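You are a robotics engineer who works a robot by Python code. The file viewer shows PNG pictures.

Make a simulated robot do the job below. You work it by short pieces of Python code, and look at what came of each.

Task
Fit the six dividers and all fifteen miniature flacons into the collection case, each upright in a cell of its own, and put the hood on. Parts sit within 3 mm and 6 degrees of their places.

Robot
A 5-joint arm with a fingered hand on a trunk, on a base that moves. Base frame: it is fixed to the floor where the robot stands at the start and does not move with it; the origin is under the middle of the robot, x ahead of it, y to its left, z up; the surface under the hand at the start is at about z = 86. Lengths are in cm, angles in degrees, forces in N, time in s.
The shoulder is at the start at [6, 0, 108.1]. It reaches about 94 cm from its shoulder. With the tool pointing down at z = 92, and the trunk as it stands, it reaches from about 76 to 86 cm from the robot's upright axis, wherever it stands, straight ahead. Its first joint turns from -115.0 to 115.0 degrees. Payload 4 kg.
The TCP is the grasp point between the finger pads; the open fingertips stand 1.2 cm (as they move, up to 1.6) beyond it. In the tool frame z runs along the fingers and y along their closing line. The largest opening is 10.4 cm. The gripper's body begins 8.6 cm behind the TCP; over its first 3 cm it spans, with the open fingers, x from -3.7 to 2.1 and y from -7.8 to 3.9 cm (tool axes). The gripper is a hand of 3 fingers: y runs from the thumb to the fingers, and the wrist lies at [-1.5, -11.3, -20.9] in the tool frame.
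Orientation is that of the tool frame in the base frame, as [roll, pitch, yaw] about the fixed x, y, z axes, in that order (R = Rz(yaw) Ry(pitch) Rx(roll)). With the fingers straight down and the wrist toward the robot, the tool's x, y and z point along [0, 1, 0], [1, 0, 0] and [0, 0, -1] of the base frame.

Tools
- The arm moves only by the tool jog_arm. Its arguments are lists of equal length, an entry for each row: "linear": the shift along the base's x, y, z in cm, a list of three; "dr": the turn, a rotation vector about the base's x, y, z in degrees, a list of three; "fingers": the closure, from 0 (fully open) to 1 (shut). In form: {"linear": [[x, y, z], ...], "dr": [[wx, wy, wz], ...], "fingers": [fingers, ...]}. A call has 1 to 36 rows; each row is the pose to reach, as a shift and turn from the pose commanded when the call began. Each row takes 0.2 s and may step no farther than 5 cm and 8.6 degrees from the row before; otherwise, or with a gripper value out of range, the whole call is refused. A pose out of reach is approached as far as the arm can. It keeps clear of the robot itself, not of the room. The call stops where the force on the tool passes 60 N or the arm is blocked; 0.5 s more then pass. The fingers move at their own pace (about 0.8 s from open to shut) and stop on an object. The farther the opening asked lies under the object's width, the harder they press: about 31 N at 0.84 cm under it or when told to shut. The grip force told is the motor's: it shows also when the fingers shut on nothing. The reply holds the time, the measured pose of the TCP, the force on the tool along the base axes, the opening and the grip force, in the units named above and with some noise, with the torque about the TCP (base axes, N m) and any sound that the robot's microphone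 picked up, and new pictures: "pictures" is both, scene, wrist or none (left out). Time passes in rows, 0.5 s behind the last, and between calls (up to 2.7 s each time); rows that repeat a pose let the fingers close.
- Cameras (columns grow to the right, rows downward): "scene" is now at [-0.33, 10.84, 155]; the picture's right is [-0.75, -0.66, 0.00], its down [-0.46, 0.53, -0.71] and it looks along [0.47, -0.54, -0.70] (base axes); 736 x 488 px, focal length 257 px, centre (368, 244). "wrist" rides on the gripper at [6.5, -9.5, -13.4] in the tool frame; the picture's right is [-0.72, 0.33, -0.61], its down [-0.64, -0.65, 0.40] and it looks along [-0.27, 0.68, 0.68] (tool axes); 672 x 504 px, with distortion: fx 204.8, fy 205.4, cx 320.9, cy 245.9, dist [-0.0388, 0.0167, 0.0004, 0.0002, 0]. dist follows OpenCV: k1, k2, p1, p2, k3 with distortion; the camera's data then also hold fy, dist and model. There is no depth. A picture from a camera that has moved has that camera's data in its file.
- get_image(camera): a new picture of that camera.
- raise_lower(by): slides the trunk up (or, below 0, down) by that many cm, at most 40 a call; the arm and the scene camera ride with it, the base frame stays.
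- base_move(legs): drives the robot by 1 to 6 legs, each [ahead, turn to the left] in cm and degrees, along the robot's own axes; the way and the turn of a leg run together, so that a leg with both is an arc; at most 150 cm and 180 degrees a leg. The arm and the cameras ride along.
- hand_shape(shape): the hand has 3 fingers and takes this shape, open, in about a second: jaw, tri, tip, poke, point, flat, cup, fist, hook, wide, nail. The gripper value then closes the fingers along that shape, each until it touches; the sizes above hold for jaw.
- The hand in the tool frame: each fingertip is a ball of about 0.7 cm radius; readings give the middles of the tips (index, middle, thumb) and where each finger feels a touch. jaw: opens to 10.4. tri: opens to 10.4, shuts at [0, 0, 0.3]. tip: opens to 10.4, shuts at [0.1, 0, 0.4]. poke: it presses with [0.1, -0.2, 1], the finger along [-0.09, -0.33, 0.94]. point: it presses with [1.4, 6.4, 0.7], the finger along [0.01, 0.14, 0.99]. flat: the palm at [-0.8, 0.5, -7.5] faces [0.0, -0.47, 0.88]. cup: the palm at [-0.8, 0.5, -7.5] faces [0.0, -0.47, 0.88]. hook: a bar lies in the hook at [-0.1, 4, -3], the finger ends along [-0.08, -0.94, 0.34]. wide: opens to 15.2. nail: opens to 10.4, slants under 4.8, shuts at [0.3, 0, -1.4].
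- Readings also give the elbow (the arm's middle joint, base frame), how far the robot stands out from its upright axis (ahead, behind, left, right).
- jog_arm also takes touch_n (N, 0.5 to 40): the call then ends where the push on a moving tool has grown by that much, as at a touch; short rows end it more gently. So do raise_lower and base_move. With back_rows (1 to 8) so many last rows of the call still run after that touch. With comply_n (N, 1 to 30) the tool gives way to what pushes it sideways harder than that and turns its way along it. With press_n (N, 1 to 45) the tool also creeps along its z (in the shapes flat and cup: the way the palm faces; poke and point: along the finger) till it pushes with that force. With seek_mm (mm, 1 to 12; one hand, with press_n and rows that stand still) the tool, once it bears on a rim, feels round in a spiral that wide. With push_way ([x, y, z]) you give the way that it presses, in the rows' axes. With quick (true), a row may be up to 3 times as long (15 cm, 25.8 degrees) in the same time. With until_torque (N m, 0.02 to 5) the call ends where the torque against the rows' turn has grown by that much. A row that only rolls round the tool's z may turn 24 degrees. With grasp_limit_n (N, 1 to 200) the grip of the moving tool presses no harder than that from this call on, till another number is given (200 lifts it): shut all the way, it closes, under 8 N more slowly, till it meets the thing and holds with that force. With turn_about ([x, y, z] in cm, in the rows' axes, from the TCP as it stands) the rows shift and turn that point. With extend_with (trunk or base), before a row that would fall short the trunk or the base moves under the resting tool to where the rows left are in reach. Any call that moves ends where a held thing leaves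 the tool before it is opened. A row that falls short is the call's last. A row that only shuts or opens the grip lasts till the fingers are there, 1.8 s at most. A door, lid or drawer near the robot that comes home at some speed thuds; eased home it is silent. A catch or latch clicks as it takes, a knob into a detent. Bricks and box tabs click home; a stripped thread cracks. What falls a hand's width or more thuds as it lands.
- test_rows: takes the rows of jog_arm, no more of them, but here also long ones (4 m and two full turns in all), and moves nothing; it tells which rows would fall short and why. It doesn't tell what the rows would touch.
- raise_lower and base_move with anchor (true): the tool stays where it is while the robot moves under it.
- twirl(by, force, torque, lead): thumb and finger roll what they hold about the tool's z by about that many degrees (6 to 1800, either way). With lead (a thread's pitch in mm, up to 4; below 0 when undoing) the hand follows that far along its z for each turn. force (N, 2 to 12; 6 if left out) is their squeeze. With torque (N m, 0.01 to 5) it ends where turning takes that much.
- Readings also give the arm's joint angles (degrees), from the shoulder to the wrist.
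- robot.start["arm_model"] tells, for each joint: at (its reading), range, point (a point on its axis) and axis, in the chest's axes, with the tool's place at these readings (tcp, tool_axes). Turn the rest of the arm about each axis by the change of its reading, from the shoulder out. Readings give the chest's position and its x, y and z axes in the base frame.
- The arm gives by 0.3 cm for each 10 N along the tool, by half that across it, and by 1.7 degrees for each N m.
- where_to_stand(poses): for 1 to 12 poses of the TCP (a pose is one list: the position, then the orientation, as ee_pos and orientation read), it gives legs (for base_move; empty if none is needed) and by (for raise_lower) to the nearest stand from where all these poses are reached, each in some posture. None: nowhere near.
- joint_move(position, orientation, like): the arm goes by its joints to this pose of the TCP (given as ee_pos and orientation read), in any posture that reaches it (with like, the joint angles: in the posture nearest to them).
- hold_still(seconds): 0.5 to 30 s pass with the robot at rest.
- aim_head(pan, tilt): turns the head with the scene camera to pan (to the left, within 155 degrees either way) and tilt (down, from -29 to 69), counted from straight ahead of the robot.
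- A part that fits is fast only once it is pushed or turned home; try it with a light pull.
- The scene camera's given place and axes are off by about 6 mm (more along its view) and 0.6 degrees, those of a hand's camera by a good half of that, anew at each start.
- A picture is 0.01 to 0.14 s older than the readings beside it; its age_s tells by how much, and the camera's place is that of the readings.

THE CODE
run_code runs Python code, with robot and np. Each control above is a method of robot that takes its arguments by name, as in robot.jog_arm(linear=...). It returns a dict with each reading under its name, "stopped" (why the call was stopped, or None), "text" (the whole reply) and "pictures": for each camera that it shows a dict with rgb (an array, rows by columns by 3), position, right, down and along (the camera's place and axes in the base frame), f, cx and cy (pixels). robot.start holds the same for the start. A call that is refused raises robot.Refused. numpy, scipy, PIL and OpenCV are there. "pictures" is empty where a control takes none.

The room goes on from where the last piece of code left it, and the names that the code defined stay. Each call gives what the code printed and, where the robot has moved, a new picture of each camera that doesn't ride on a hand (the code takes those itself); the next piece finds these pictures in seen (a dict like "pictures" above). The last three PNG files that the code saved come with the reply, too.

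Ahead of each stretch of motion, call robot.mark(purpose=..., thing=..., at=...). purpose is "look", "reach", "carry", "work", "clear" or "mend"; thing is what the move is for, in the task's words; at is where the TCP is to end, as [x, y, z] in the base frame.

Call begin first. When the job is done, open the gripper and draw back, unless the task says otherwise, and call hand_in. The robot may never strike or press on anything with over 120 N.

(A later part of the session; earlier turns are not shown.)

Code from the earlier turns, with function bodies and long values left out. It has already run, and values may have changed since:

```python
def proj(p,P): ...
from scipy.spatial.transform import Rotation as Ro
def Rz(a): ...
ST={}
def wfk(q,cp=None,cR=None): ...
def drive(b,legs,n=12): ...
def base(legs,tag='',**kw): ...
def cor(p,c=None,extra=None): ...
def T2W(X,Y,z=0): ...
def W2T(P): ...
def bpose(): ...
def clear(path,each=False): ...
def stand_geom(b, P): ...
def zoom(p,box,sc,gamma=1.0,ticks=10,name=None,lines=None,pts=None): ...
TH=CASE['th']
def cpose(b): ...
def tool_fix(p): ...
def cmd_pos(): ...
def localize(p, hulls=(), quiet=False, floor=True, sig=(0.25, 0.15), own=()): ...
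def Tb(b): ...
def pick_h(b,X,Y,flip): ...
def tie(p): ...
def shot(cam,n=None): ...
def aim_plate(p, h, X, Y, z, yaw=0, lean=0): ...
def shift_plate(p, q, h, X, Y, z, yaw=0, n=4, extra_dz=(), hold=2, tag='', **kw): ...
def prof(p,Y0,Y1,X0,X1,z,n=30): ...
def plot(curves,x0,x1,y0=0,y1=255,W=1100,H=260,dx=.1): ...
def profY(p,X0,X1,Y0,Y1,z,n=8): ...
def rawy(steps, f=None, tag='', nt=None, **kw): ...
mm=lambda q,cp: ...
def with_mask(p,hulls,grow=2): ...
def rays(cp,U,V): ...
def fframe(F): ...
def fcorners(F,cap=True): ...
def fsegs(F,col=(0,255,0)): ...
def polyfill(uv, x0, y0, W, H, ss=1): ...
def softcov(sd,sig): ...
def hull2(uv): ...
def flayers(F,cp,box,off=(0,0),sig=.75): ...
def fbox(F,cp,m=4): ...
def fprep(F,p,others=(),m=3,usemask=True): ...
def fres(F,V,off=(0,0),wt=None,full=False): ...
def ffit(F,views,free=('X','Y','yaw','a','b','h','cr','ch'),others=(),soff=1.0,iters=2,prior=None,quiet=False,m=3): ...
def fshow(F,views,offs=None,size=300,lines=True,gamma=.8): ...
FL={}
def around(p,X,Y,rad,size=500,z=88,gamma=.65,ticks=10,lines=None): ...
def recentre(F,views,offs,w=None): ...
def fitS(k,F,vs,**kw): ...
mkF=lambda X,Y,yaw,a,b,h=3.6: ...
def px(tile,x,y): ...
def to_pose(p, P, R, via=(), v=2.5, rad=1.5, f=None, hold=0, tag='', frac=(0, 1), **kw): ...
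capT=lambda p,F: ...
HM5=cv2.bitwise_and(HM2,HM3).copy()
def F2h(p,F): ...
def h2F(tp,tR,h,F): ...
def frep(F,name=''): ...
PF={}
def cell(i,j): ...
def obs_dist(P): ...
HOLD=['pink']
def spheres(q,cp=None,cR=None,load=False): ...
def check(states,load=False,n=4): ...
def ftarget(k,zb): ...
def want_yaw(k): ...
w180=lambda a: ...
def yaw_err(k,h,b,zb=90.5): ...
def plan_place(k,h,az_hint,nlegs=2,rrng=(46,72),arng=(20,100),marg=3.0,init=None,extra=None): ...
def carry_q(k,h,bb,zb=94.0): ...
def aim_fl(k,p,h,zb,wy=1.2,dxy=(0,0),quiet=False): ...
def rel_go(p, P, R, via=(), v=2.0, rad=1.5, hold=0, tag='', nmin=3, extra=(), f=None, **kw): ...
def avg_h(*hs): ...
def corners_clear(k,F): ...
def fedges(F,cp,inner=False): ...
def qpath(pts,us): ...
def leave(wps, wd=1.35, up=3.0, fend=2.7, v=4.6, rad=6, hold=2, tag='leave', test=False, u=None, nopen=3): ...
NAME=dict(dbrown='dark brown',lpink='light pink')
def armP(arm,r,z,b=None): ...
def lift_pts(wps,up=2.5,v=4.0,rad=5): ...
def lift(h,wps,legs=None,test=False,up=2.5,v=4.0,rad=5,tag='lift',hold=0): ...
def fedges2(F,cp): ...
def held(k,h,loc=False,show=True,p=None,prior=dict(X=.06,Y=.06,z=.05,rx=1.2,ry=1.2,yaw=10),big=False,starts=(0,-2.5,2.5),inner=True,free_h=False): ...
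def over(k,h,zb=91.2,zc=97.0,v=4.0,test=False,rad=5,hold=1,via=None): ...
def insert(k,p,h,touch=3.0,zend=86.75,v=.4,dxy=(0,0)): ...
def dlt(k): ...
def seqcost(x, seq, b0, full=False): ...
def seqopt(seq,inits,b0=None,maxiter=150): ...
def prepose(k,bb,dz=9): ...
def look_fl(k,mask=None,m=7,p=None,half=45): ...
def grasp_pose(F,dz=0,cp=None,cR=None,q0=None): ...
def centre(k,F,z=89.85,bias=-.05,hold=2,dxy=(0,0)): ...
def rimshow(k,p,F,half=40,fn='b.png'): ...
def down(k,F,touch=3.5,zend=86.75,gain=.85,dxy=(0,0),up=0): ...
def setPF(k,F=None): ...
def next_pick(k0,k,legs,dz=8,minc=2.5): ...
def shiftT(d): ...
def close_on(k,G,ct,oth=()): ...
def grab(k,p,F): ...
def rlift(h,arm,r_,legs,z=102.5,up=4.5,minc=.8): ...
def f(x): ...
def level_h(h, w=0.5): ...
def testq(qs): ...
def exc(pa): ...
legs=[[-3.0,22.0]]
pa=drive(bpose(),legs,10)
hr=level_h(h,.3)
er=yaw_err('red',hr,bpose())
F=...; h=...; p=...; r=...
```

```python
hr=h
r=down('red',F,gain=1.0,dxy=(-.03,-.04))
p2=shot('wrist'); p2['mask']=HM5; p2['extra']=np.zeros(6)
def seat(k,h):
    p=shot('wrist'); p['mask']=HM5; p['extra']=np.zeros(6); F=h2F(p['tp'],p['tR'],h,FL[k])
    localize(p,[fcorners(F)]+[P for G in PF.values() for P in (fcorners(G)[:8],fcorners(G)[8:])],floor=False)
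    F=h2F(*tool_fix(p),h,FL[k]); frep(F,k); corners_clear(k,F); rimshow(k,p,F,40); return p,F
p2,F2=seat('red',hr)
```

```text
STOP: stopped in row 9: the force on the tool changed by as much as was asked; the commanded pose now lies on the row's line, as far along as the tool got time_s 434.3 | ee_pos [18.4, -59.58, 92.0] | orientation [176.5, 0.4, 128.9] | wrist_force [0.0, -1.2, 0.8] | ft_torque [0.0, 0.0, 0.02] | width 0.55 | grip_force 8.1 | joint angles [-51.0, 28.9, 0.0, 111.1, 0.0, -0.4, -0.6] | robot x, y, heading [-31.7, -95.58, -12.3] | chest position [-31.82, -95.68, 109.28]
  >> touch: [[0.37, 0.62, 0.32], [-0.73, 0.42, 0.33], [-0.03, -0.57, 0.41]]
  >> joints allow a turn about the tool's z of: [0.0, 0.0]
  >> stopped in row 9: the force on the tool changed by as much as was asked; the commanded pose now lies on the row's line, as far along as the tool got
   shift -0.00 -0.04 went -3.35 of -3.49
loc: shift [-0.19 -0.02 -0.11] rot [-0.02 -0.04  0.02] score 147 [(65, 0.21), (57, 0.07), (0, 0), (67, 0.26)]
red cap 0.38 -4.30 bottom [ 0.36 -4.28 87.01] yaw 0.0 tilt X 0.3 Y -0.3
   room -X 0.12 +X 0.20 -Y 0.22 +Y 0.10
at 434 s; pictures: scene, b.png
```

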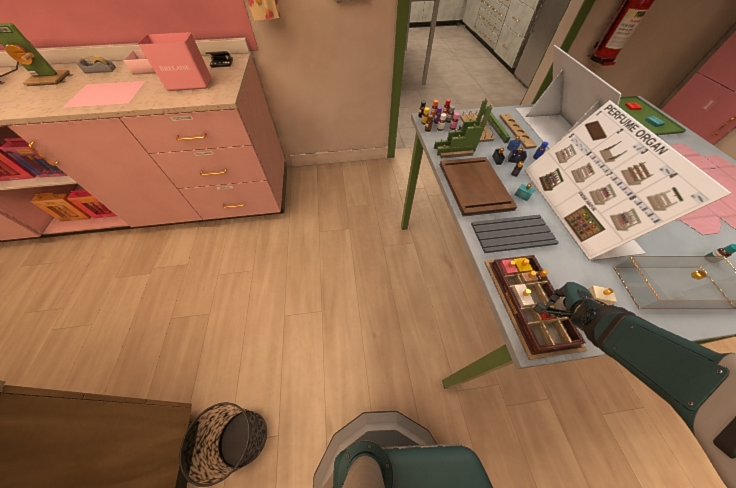

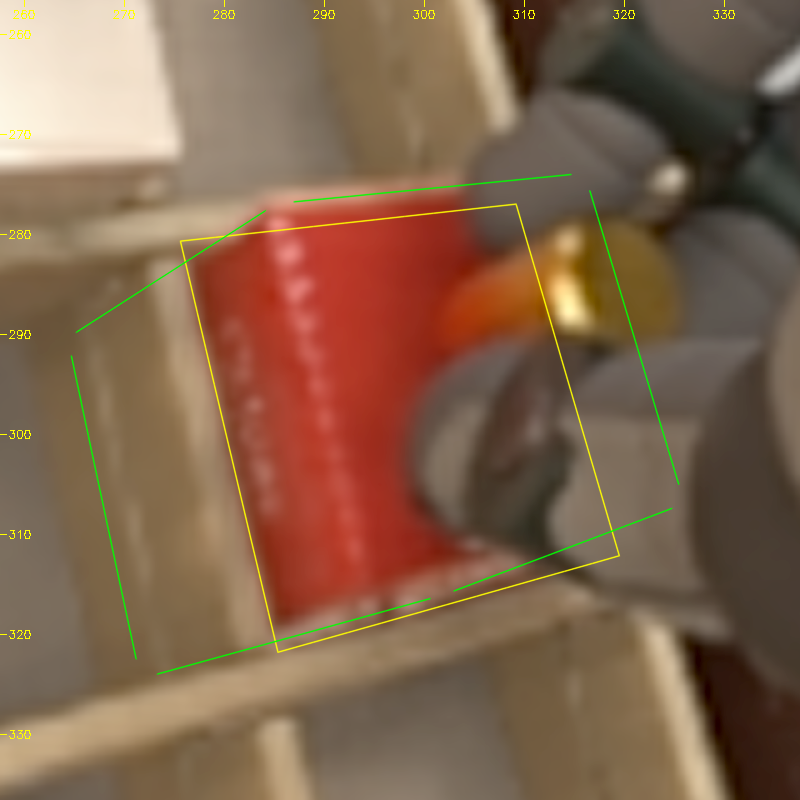

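```python
setPF('red',F2)
def next_here(k0,k,via=(),dz=6.0,rad=6,test=False):
    P,R,q,e=grasp_pose(FL[k],dz); print(W2T(P),q,stand_geom(bpose(),P),check([(grasp_pose(FL[k],0)[2],None)]))
    if test: return leave(list(via)+[P],rad=rad,test=True)
    robot.mark(purpose='reach',thing=NAME.get(k,k)+' flacon',at=grasp_pose(FL[k],0)[0].round(1).tolist())
    r=leave(list(via)+[P],rad=rad,hold=2); HOLD[0]=None
    ps=shot('scene'); c=cor(ps); u,v=np.ravel(proj(c,T2W(0,0,89)[None]))[:2].astype(int); zoom(c,(u-55,v-55,u+55,v+55),7,.9,20,'c.png'); return r
r=next_here('red','cream',dz=6,rad=4)
p,F=look_fl('cream')
```

```text
[18.54 -1.48 97.38] [-42.42  47.29  67.92  25.5    0.01] (np.float64(29.943806362629307), np.float64(73.33495651063737), np.float64(42.41233153102951)) [('cream', -1.4), ('hood', 6.1), ('orange', 6.7), ('case', 8.6)]
rows 15 [('case', 3.5), ('cream', 4.6), ('hood', 8.6), ('orange', 9.1)]
STOP: None time_s 437.9 | ee_pos [36.78, -59.07, 97.47] | orientation [178.1, 0.4, 120.3] | wrist_force [-0.5, 0.5, 0.4] | ft_torque [-0.02, -0.01, 0.0] | width 2.58 | grip_force 0.0 | joint angles [-42.4, 47.3, 0.0, 67.4, 0.0, 26.4, -0.4] | robot x, y, heading [-31.7, -95.58, -12.3] | chest position [-31.81, -95.67, 109.28]
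  >> mean force: [-0.18, -0.65, -0.14]
  >> joints allow a turn about the tool's z of: [0.0, 0.0]
X=18.45(0.01) Y=-1.67(0.00) yaw=-20.91(0.15) h=4.02(0.03) ch=2.07(0.01) rms [11.7] offs [[0.0, 0.0]]
X=18.61(0.02) Y=-1.66(0.00) yaw=-21.22(0.14) a=4.96(0.02) b=3.83(0.01) h=3.70(0.03) ch=2.15(0.02) rms [11.6] offs [[0.0, 0.0]]
   moved from the estimate by [-0.27 -0.12 -0.02] dims 4.91 3.7
at 438 s; pictures: scene, c.png, a.png, b.png
```

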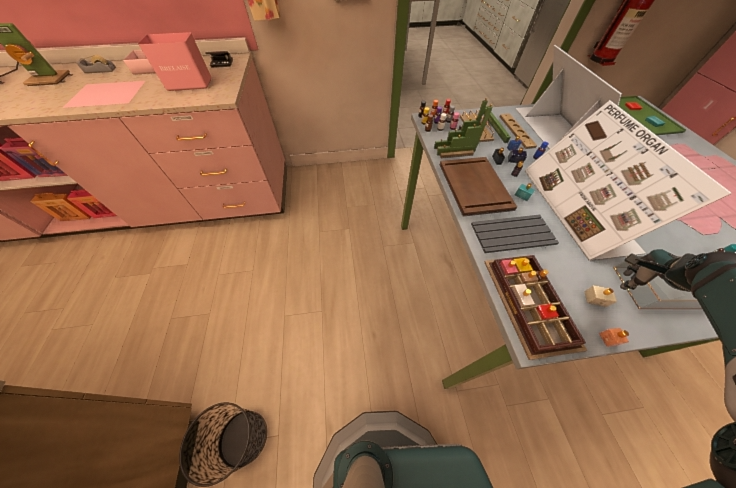

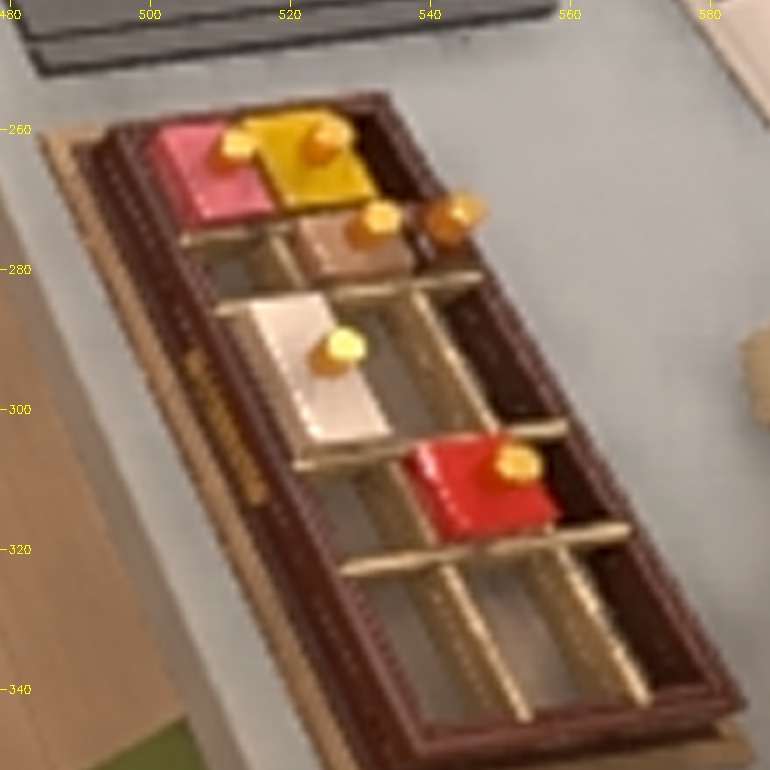

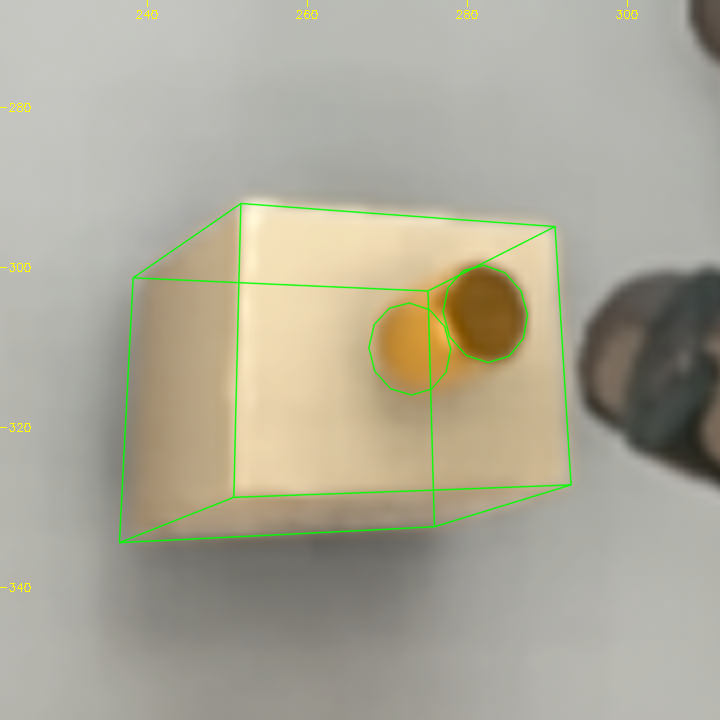

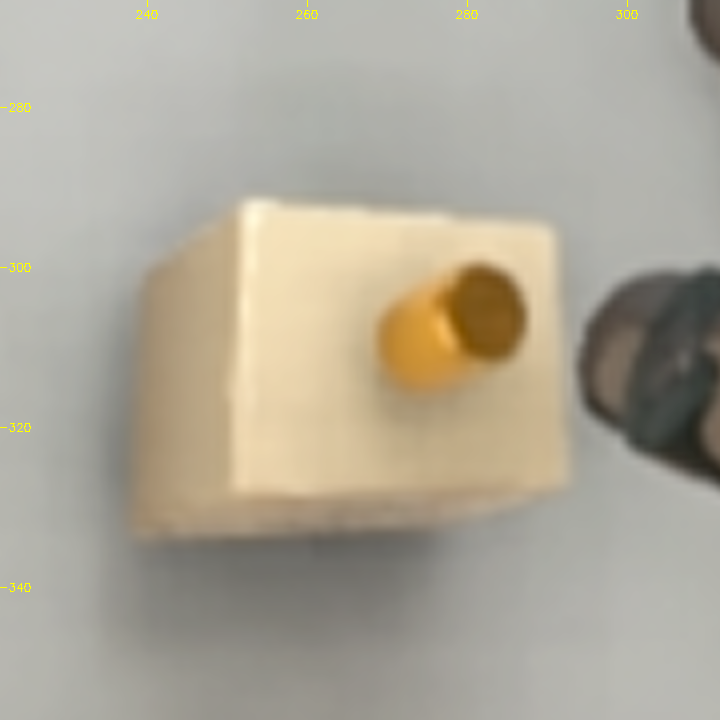

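```python
F=dict(F,h=3.95,ch=2.0,X=F['X']+.05)
hc=grab('cream',p,F)
```

```text
STOP: None time_s 439.4 | ee_pos [36.75, -59.21, 91.25] | orientation [177.4, 0.1, 119.8] | wrist_force [-0.1, -0.4, 0.0] | ft_torque [-0.01, 0.01, 0.02] | width 2.58 | grip_force 0.1 | joint angles [-42.3, 51.4, 0.0, 71.0, 0.0, 18.0, 0.0] | robot x, y, heading [-31.7, -95.58, -12.3] | chest position [-31.81, -95.66, 109.28]
  >> mean force: [-0.37, -0.36, 0.02]
  >> joints allow a turn about the tool's z of: [0.0, 0.0]
X=18.56(0.01) Y=-1.59(0.01) yaw=-20.99(0.20) rms [7.9] offs [[0.0, 0.0]]
cap top in tool [-0.14  0.12 -0.73]
STOP: None time_s 440.9 | ee_pos [36.73, -59.22, 91.23] | orientation [177.5, 0.0, 119.9] | wrist_force [0.1, -1.0, 0.3] | ft_torque [0.01, 0.02, 0.0] | width 0.82 | grip_force 5.4 | joint angles [-42.3, 51.4, 0.0, 71.0, 0.0, 18.0, 0.0] | robot x, y, heading [-31.7, -95.58, -12.3] | chest position [-31.81, -95.66, 109.28]
  >> mean force: [0.1, -0.06, 0.4]
  >> touch: [[0.3, 0.82, 0.33], [-0.73, 0.56, 0.39], [-0.05, -0.48, 0.28]]
  >> joints allow a turn about the tool's z of: [0.0, 0.0]
[[0.61, 1.22, 0.34], [-1.12, 0.87, 0.41], [-0.02, -0.99, 0.28]]
X=18.59(0.01) Y=-1.61(0.01) yaw=-22.06(0.16) rms [9.6] offs [[0.0, 0.0]]
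cap top in tool [-0.18  0.15 -0.75]
at 441 s; pictures: scene, b.png, a.png
```

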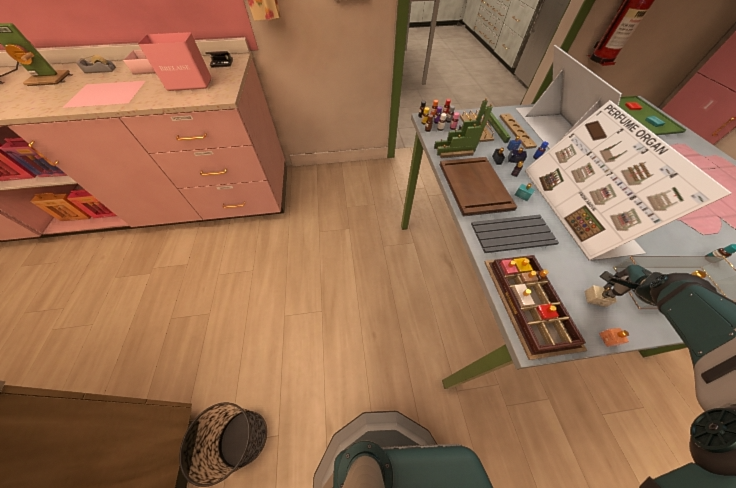

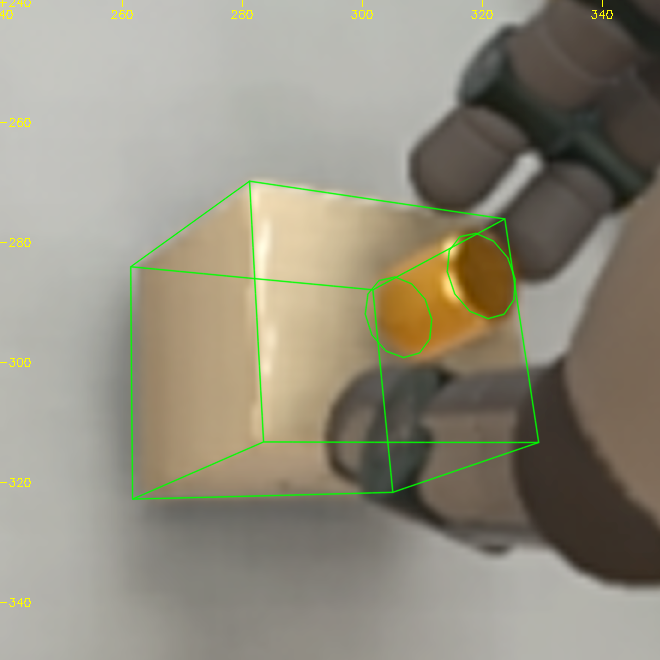

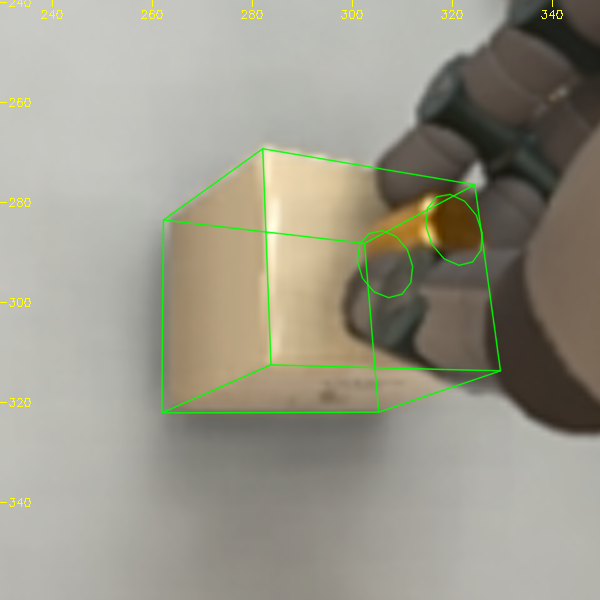

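```python
robot.mark(purpose='carry',thing='cream flacon',at=(ftarget('cream',86.9)+[0,0,5.3]).round(1).tolist())
def exl(pa):
    a,rr,aa=stand_geom(pa[-1],T2W(75.4,-1.1,0)); return .3*max(0,rr-72)**2+.3*max(0,47-rr)**2
for nl,init in ((1,[[100,40]]),(2,[[60,-10],[45,60]])):
    legs,bb=plan_place('cream',hc,148,nl,rrng=(46,72),arng=(20,98),marg=4.5,extra=exl,init=init); print(stand_geom(bb,T2W(75.4,-1.1,0)))
for arm,r_ in [(50,52),(60,50),(70,48)]:
    lift(hc,[armP(arm,r_,103.5)],legs,up=6,test=True)
```

```text
legs [[115.79, 25.73]] end [ 68.6 -31.5  20.1] az 163.5 r 76.6 arm 143.4 yaw err -30.32 ik 38.31 {'legR': 1.1, 'legRR': 14.1, 'table': -6.8}
  arm as it is: [('hood', -7.3), ('knob', 0.8), ('tealb', 1.3), ('sheetA', 4.4)] ends at [106.8  36.   91.3]
(np.float64(77.87639812640926), np.float64(28.393115825158706), np.float64(64.6093286450008))
legs [[86.79, -3.27], [20.03, 59.3]] end [ 58.7 -50.2  50.4] az 148.4 r 72.0 arm 98.0 yaw err -0.06 ik 0.00 {'legR': 4.4, 'table': 8.4}
  arm as it is: [('hood', -7.1), ('bbox', -4.6), ('knob', -0.1), ('lpink', 3.8)] ends at [57.6 27.4 91.3]
(np.float64(65.19025202141371), np.float64(46.277049234045684), np.float64(21.623182540005274))
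rows 12 [('case', 3.4), ('orange', 5.5), ('hood', 6.2), ('sheetA', 10.0)] end [ -3.2  -9.1 103.5] [-50.    9.2 117.7  13.5  -0.2]
  drive [('bbox', 1.1), ('hood', 4.9), ('tealb', 5.1), ('case', 5.1)] ends [ 51.7   5.3 103.5]
rows 14 [('case', 3.0), ('orange', 5.5), ('hood', 6.2), ('sheetA', 10.0)] end [-11.4  -5.  103.5] [-60.    6.1 121.5  12.7  -0.2]
  drive [('bbox', 2.0), ('knob', 2.9), ('hood', 4.9), ('case', 5.1)] ends [ 43.7   0.8 103.5]
rows 16 [('case', 2.8), ('orange', 5.5), ('hood', 6.2), ('sheetA', 10.0)] end [-19.9  -2.6 103.5] [-70.    3.1 125.2  12.1  -0.2]
  drive [('knob', 3.1), ('hood', 4.9), ('case', 5.1), ('orange', 6.9)] ends [ 37.   -4.9 103.5]
at 441 s; pictures: none, as the robot has not moved
```

```python
r=lift(hc,[armP(55,52,105)],legs,up=6,hold=2)
p,F,h=held('cream',hc,prior=dict(X=.1,Y=.1,z=.05,rx=1.,ry=1.,yaw=10),starts=(0,-4,4),free_h=True); print(r['fingertips'])
legs,bb=plan_place('cream',level_h(h,.4),148,2,rrng=(46,72),arng=(20,98),marg=5,extra=exl,init=legs)
```

```text
rows 13 [('case', 3.9), ('orange', 5.5), ('hood', 6.2), ('sheetA', 10.0)] end [ -6.6  -6.1 105. ] [-55.    7.9 116.6  15.9  -0.2]
  drive [('bbox', 2.6), ('knob', 5.2), ('sheetA', 6.0), ('hood', 6.4)] ends [ 47.3   4.2 105. ]
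STOP: None time_s 444.2 | ee_pos [11.47, -60.62, 105.08] | orientation [177.5, 0.0, 132.3] | wrist_force [-0.4, -0.6, -0.5] | ft_torque [0.02, -0.01, 0.02] | width 0.67 | grip_force 8.1 | joint angles [-54.9, 7.7, 0.0, 116.6, 0.0, 16.1, 0.1] | robot x, y, heading [-31.7, -95.58, -12.3] | chest position [-31.81, -95.67, 109.28]
  >> mean force: [-0.22, 0.04, -1.24]
  >> touch: [[0.25, 0.8, 0.23], [-0.7, 0.55, 0.44], [-0.15, -0.56, 0.3]]
  >> joints allow a turn about the tool's z of: [0.0, 0.0]
cream 93/132 cap -6.58 -6.04 bottom [-6.43 -6.07 99.92] yaw -11.1 tilt X -1.6 Y 0.3
   in hand: cap [-0.07 -0.01 -0.97] axis [-1.46 -1.81] yaw 150.3 h 4.09 [np.float64(-10.9), np.float64(-11.1), np.float64(-10.9)]
[[0.61, 1.07, 0.44], [-1.12, 0.87, 0.41], [-0.02, -0.99, 0.28]]
legs [[79.33, -6.06], [31.23, 64.81]] end [ 60.8 -47.5  53.1] az 151.1 r 72.3 arm 98.0 yaw err -0.30 ik 0.00 {'legR': 4.9, 'table': 5.8}
  arm as it is: [('bbox', 3.9), ('sheetA', 4.5), ('knob', 6.1), ('hood', 6.5)] ends at [ 46.9   6.3 105.1]
at 444 s; pictures: scene, a.png
```

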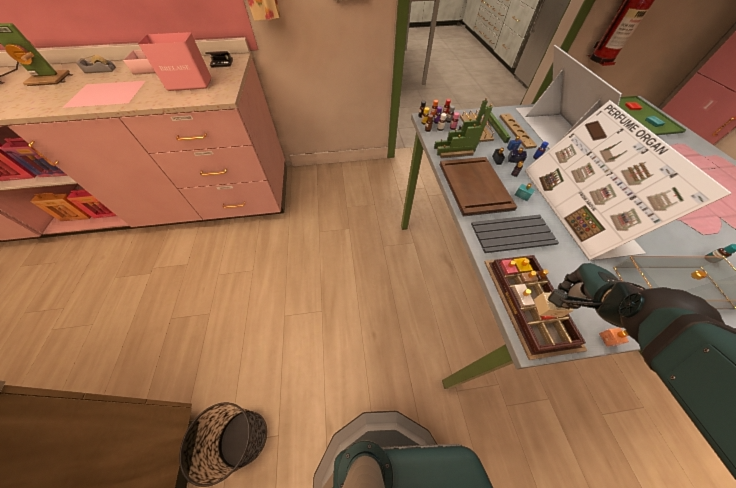

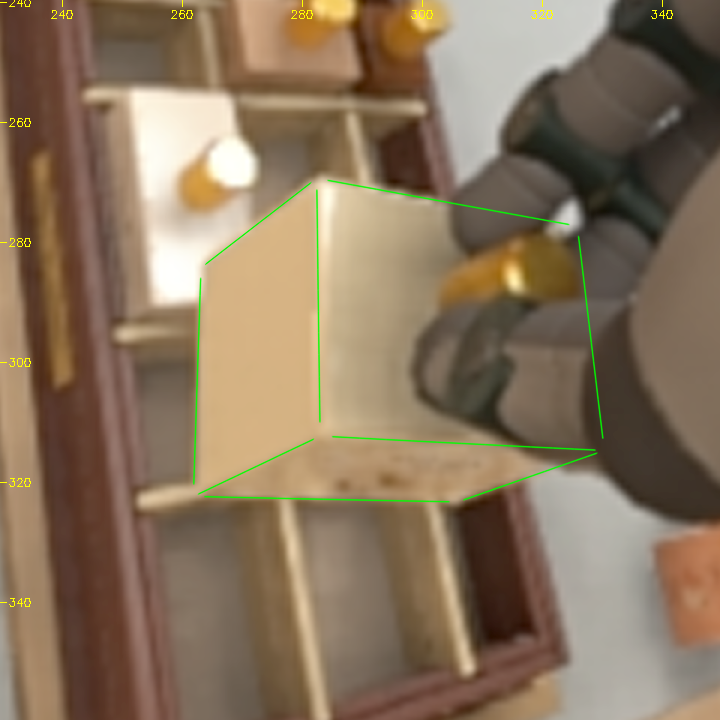

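```python
FL['cream']['h']=4.05; hc=h
r=base(legs,'to case cream'); print(Tb(bpose()))
p,F,h=held('cream',hc,starts=(0,-3,3),prior=dict(X=.06,Y=.06,z=.05,rx=.8,ry=.8,yaw=10)); hc=level_h(h,.3); print(yaw_err('cream',hc,bpose()),W2T(ST['p']))
over('cream',hc,zb=90.3,zc=97.5,via=[T2W(34,-4,104.5)],rad=8,v=4.5,test=True)
```

```text
STOP: None time_s 451.5 | ee_pos [65.11, -54.02, 105.14] | orientation [177.5, 0.2, -168.8] | wrist_force [-1.1, -0.3, -1.6] | ft_torque [0.01, 0.02, -0.02] | width 0.57 | grip_force 7.9 | joint angles [-54.9, 7.7, 0.0, 116.5, 0.0, 16.2, -0.3] | robot x, y, heading [72.15, -109.09, 45.9] | chest position [72.16, -108.97, 109.24]
  >> touch: [[0.26, 0.8, 0.33], [-0.81, 0.66, 0.45], [-0.17, -0.47, 0.23]]
[ 59.55 -46.83  52.81]
cream 78/121 cap 46.09 7.08 bottom [46.25  7.25 99.97] yaw 50.8 tilt X -1.8 Y -2.0
   in hand: cap [-0.07  0.08 -0.91] axis [-2.02 -1.13] yaw 147.2 h 4.05 [np.float64(51.0), np.float64(50.8), np.float64(52.0)]
(np.float64(2.023563913283624), array([-98.27,  44.31,  76.05,  21.14,   2.27]), np.float64(2.379592471904299e-14)) [ 46.03   6.89 105.14]
rows 19 [('sheetA', 3.0), ('knob', 4.2), ('hood', 5.5), ('orange', 6.4)]
[[ 45.4   6.3 105.1]
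 [ 44.    5.1 105. ]
 [ 42.    3.3 104.9]
 [ 39.4   0.9 104.8]
 [ 35.7  -1.8 104.6]
 [ 31.7  -3.7 104.4]
 [ 27.4  -5.  104.1]
 [ 22.9  -5.7 103.9]
 [ 18.5  -6.4 103.6]
 [ 14.1  -7.1 103.4]
 [  9.9  -7.8 103.2]
 [  6.2  -8.3 102.9]
 [  3.2  -8.8 102. ]
 [  1.2  -9.1 100.4]
 [  0.5  -9.3  98.5]
 [  0.4  -9.3  97. ]
 [  0.4  -9.3  96. ]
 [  0.4  -9.3  95.5]
 [  0.4  -9.3  95.4]]
at 451 s; pictures: scene, a.png
```

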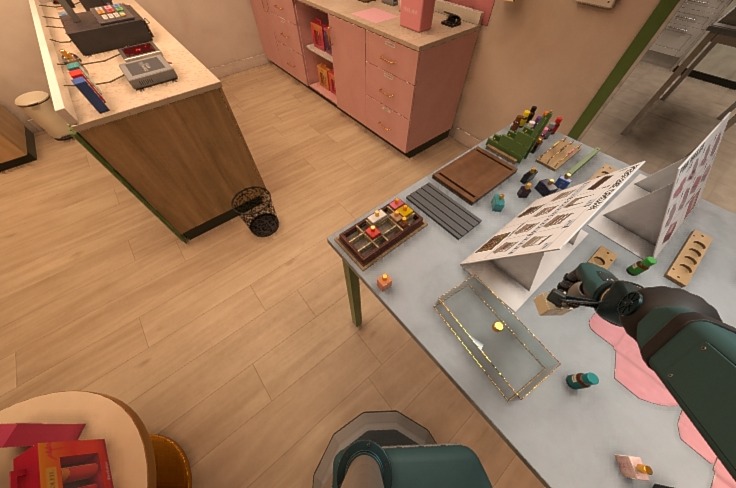

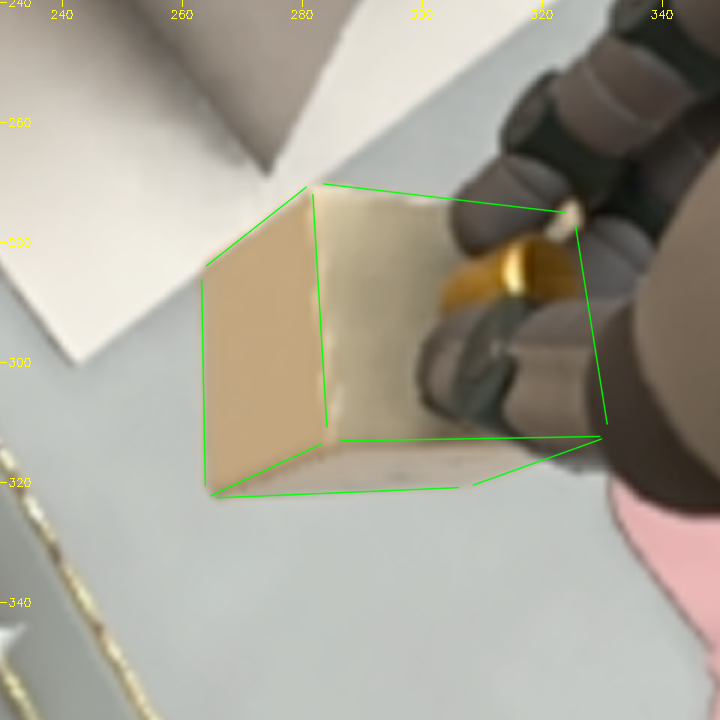

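```python
r=over('cream',hc,zb=90.35,zc=97.5,via=[T2W(39,-5,104.8)],rad=8,v=4.5,hold=3)
p,F,h=held('cream',hc,loc=True,big=True,prior=dict(X=.06,Y=.06,z=.05,rx=.8,ry=.8,yaw=10)); corners_clear('cream',F); print('cmd',W2T(cmd_pos()),'meas',W2T(ST['p']),'pic',W2T(p['tp'])); rimshow('cream',p,F,42)
```

```text
rows 19 [('sheetA', 3.5), ('knob', 4.3), ('hood', 5.5), ('orange', 6.5)]
STOP: None time_s 455.9 | ee_pos [18.03, -64.73, 95.59] | orientation [178.4, -1.2, -127.4] | wrist_force [-0.5, -0.2, -1.4] | ft_torque [-0.03, 0.01, 0.03] | width 0.59 | grip_force 8.0 | joint angles [-98.3, 44.2, 0.0, 76.4, 0.0, 20.7, 2.1] | robot x, y, heading [72.15, -109.1, 45.9] | chest position [72.15, -108.97, 109.24]
  >> mean force: [0.06, -0.02, -1.4]
  >> touch: [[0.24, 0.8, 0.33], [-0.78, 0.53, 0.33], [-0.25, -0.44, 0.32]]
  >> joints allow a turn about the tool's z of: [0.0, 0.0]
loc: shift [-0.11 -0.17 -0.  ] rot [-0.02  0.02  0.04] score 77 [(24, 0.24), (49, 0.07), (0, 0), (23, 0.15)]
cream 82/123 cap 0.42 -9.25 bottom [ 0.45 -9.24 90.38] yaw 91.7 tilt X -0.4 Y -0.1
   in hand: cap [-0.1   0.1  -0.96] axis [-1.57 -1.91] yaw 147.7 h 4.05 [np.float64(91.7), np.float64(91.7), np.float64(91.7)]
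   room -X 0.14 +X 0.03 -Y -0.03 +Y 0.24
cmd [ 0.37 -9.31 95.45] meas [ 0.55 -9.32 95.59] pic [ 0.54 -9.22 95.47]
at 456 s; pictures: scene, a.png, b.png
```

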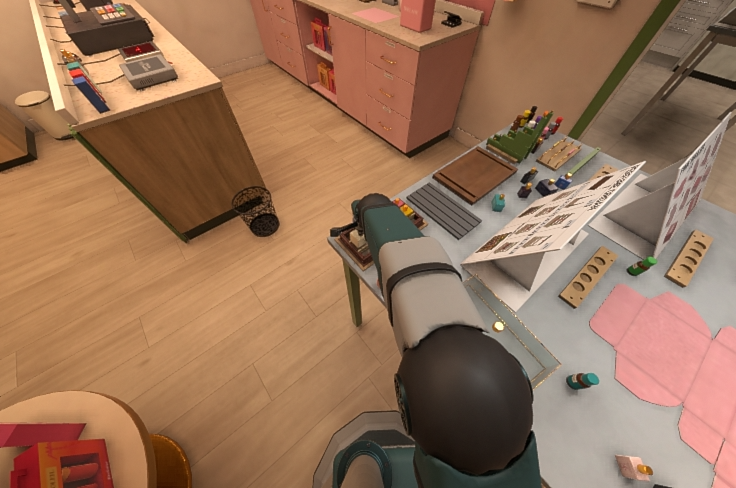

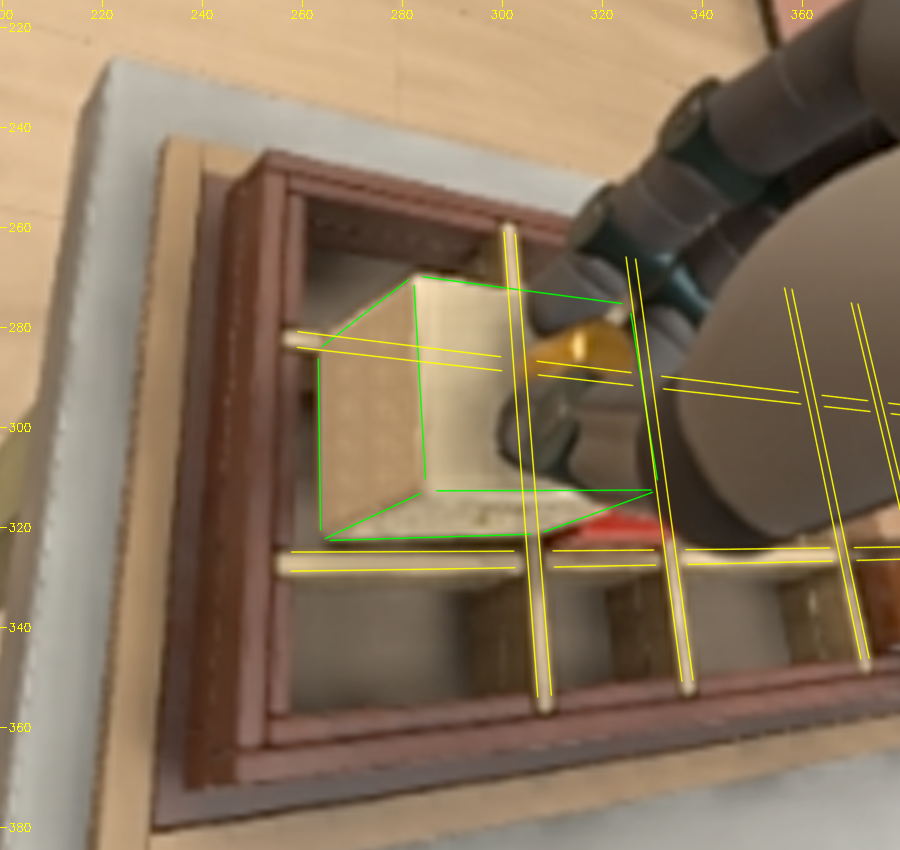

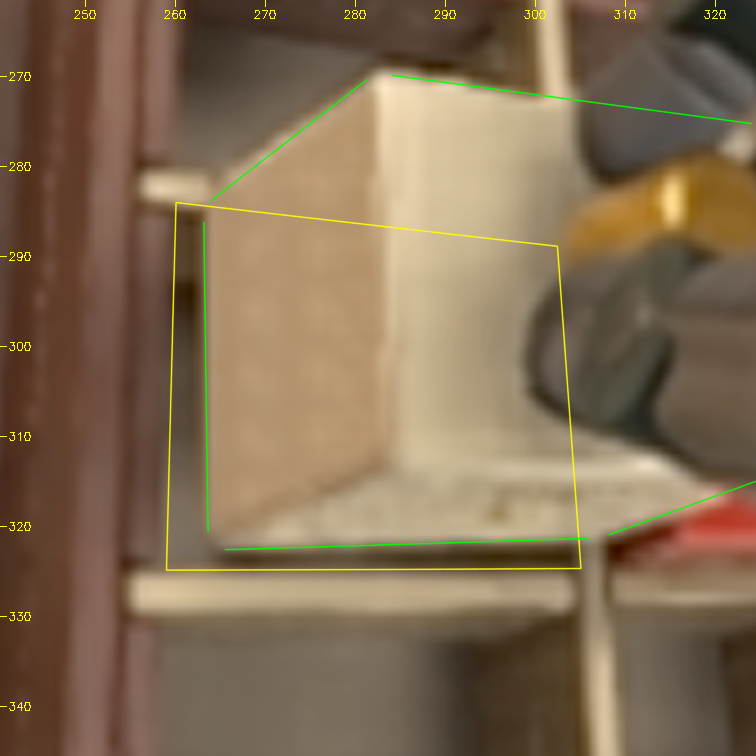

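```python
hc=avg_h(h,h,hc)
P,R=aim_fl('cream',p,hc,89.95,wy=1.4)
r=rel_go(p,P,R,v=.3,nmin=2,hold=2,tag='centre cream')
p,F,h=held('cream',hc,loc=True,big=True,prior=dict(X=.06,Y=.06,z=.05,rx=.8,ry=.8,yaw=10)); corners_clear('cream',F); print('cmd',W2T(cmd_pos()),'meas',W2T(ST['p']),'pic',W2T(p['tp'])); rimshow('cream',p,F,42)
```

```text
aim [ 0.54 -9.03 95.06] [-98.   44.5  76.8  19.9   3.7] left: yaw 0.3 tilt [0.4 0.7]
STOP: None time_s 456.8 | ee_pos [17.93, -64.53, 95.22] | orientation [178.2, -2.6, -129.1] | wrist_force [-0.4, 0.3, -1.5] | ft_torque [0.01, 0.0, 0.02] | width 0.75 | grip_force 8.3 | joint angles [-98.1, 44.7, 0.0, 76.2, 0.0, 20.3, 4.1] | robot x, y, heading [72.15, -109.1, 45.9] | chest position [72.15, -108.97, 109.24]
  >> mean force: [0.35, -0.03, -1.23]
  >> touch: [[0.31, 0.65, 0.29], [-0.83, 0.58, 0.28], [-0.27, -0.55, 0.21]]
  >> joints allow a turn about the tool's z of: [0.0, 0.0]
loc: shift [-0.17 -0.09  0.01] rot [ 0.    0.05 -0.02] score 88 [(30, 0.19), (57, 0.06), (0, 0), (23, 0.28)]
cream 88/120 cap 0.29 -9.07 bottom [ 0.29 -9.03 90.08] yaw 92.1 tilt X -0.0 Y -0.4
   in hand: cap [-0.11  0.1  -0.97] axis [-2.87 -1.49] yaw 145.5 h 4.05 [np.float64(92.1), np.float64(92.1), np.float64(92.2)]
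   room -X -0.03 +X 0.17 -Y 0.17 +Y 0.02
cmd [ 0.41 -9.11 95.01] meas [ 0.43 -9.14 95.22] pic [ 0.45 -9.15 95.14]
at 457 s; pictures: scene, a.png, b.png
```

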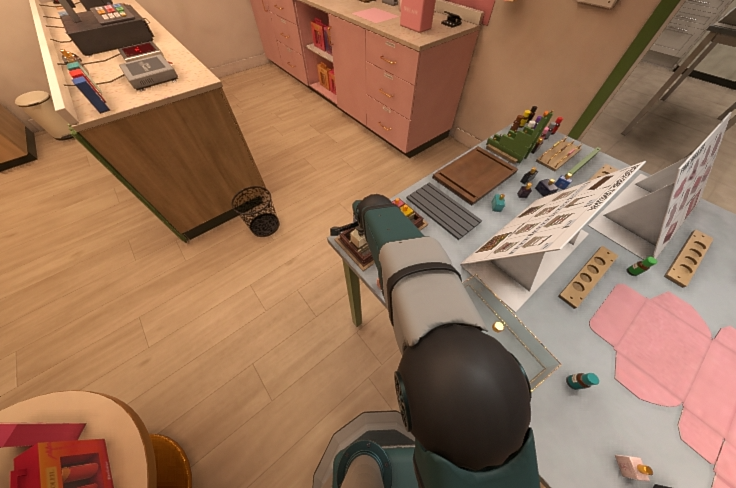

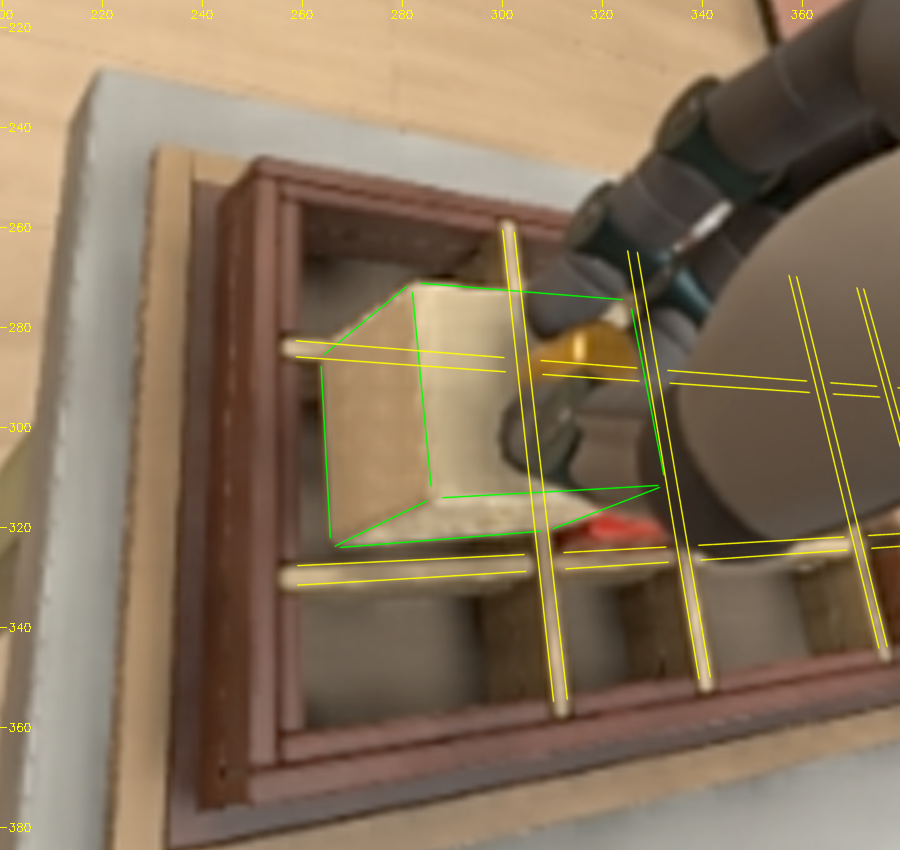

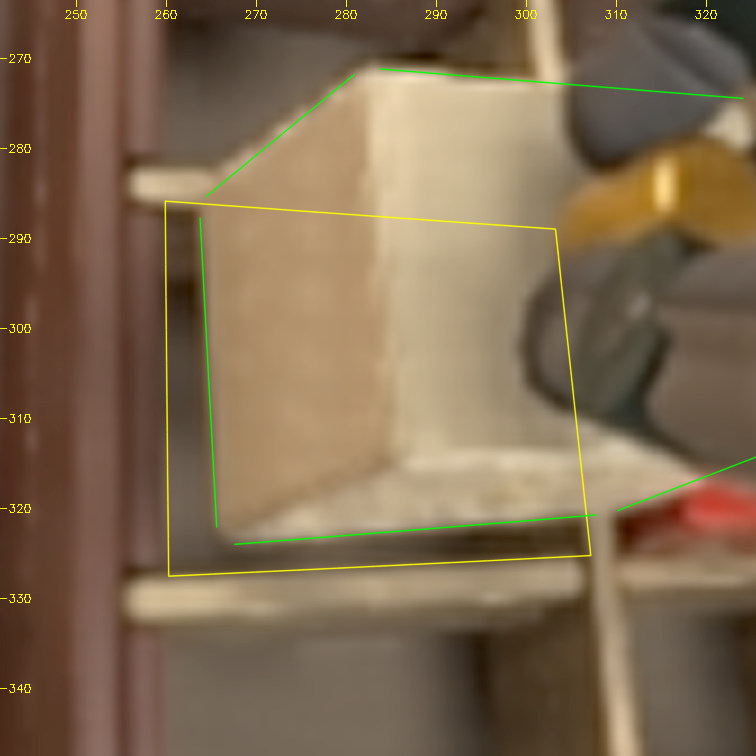

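```python
hc=h
r=down('cream',F,gain=.9)
p2,F2=seat('cream',hc)
```

```text
STOP: stopped in row 5: the force on the tool changed by as much as was asked; the commanded pose now lies on the row's line, as far along as the tool got time_s 458.3 | ee_pos [18.1, -64.63, 94.46] | orientation [178.2, -2.6, -129.1] | wrist_force [0.1, 0.5, -0.4] | ft_torque [0.05, 0.04, -0.02] | width 0.63 | grip_force 8.1 | joint angles [-98.1, 44.9, 0.0, 77.1, 0.0, 19.2, 4.1] | robot x, y, heading [72.15, -109.1, 45.9] | chest position [72.18, -108.99, 109.24]
  >> touch: [[0.27, 0.71, 0.27], [-0.77, 0.61, 0.46], [-0.04, -0.49, 0.24]]
  >> joints allow a turn about the tool's z of: [0.0, 0.0]
  >> stopped in row 5: the force on the tool changed by as much as was asked; the commanded pose now lies on the row's line, as far along as the tool got
   shift 0.09 -0.06 went -0.76 of -3.33
loc: shift [-0.14 -0.14 -0.04] rot [-0.04  0.03 -0.04] score 69 [(26, 0.5), (46, 0.07), (0, 0), (17, 0.08)]
cream cap 0.48 -9.20 bottom [ 0.48 -9.17 89.39] yaw 92.2 tilt X 0.1 Y -0.4
   room -X 0.15 +X -0.01 -Y 0.03 +Y 0.15
at 458 s; pictures: scene, b.png
```

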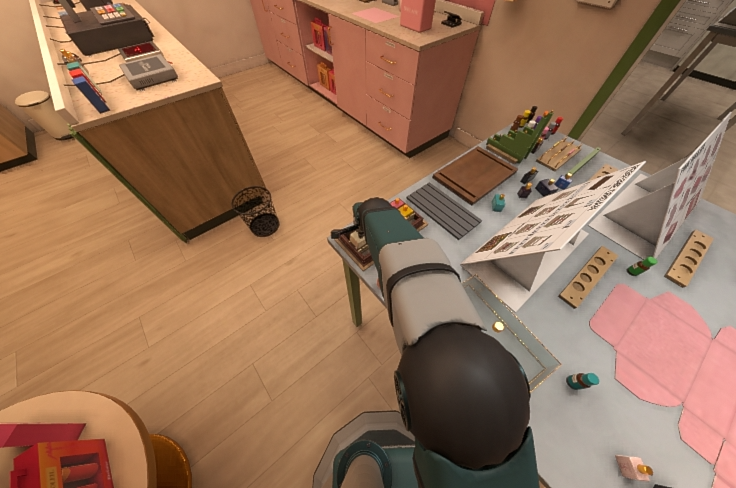

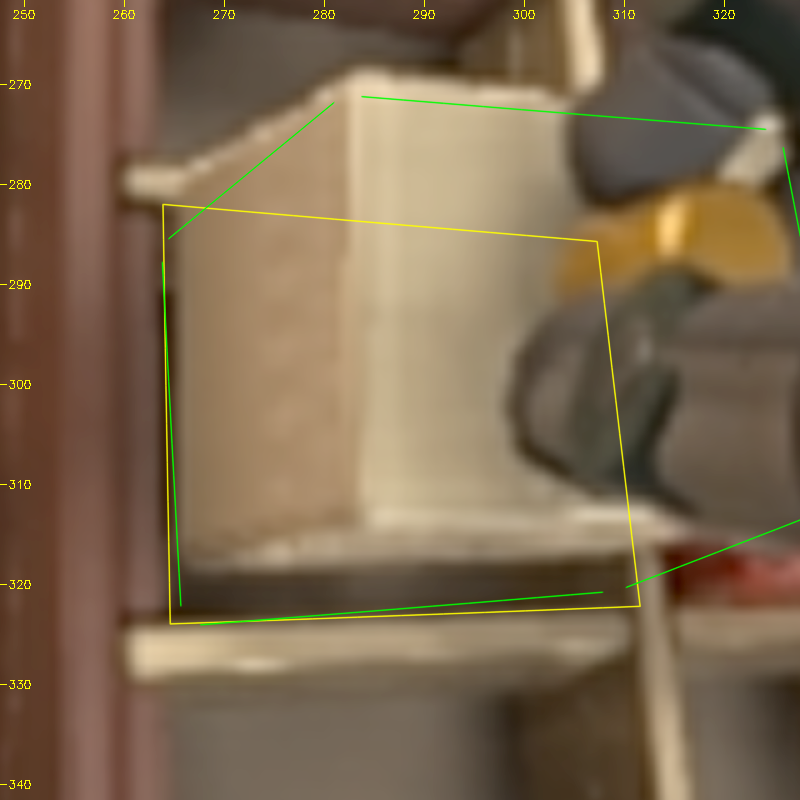

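```python
def tilt_h(h,axis_deg):
    M=Ro.from_rotvec(np.radians(axis_deg)).as_matrix(); c=h[0]+h[1]@[0,0,4.9]
    return (c+M@(h[0]-c),M@h[1])
wv=lambda v:ST['R'].T@Rz(TH)@np.array(v,float)
h_=tilt_h(hc,wv([0,5.5,0]))
p,F,h=held('cream',h_,loc=True,big=False,prior=dict(X=.1,Y=.1,z=.08,rx=2,ry=2,yaw=10),starts=(0,-2,2)); corners_clear('cream',F); rimshow('cream',p,F,42); print('cmd',W2T(cmd_pos()),'meas',W2T(ST['p']))
```

```text
loc: shift [-0.14 -0.14 -0.04] rot [-0.04  0.02 -0.04] score 72 [(26, 0.52), (49, 0.07), (0, 0), (23, 0.1)]
cream 86/111 cap 0.49 -9.31 bottom [ 0.02 -9.08 89.49] yaw 91.0 tilt X 5.2 Y -2.5
   in hand: cap [-0.04 -0.05 -1.04] axis [-1.91  4.02] yaw 146.7 h 4.05 [np.float64(91.0), np.float64(91.0), np.float64(91.0)]
   room -X -0.24 +X 0.50 -Y 0.15 +Y 0.10
cmd [ 0.52 -9.19 94.44] meas [ 0.61 -9.22 94.46]
at 458 s; pictures: scene, a.png, b.png
```

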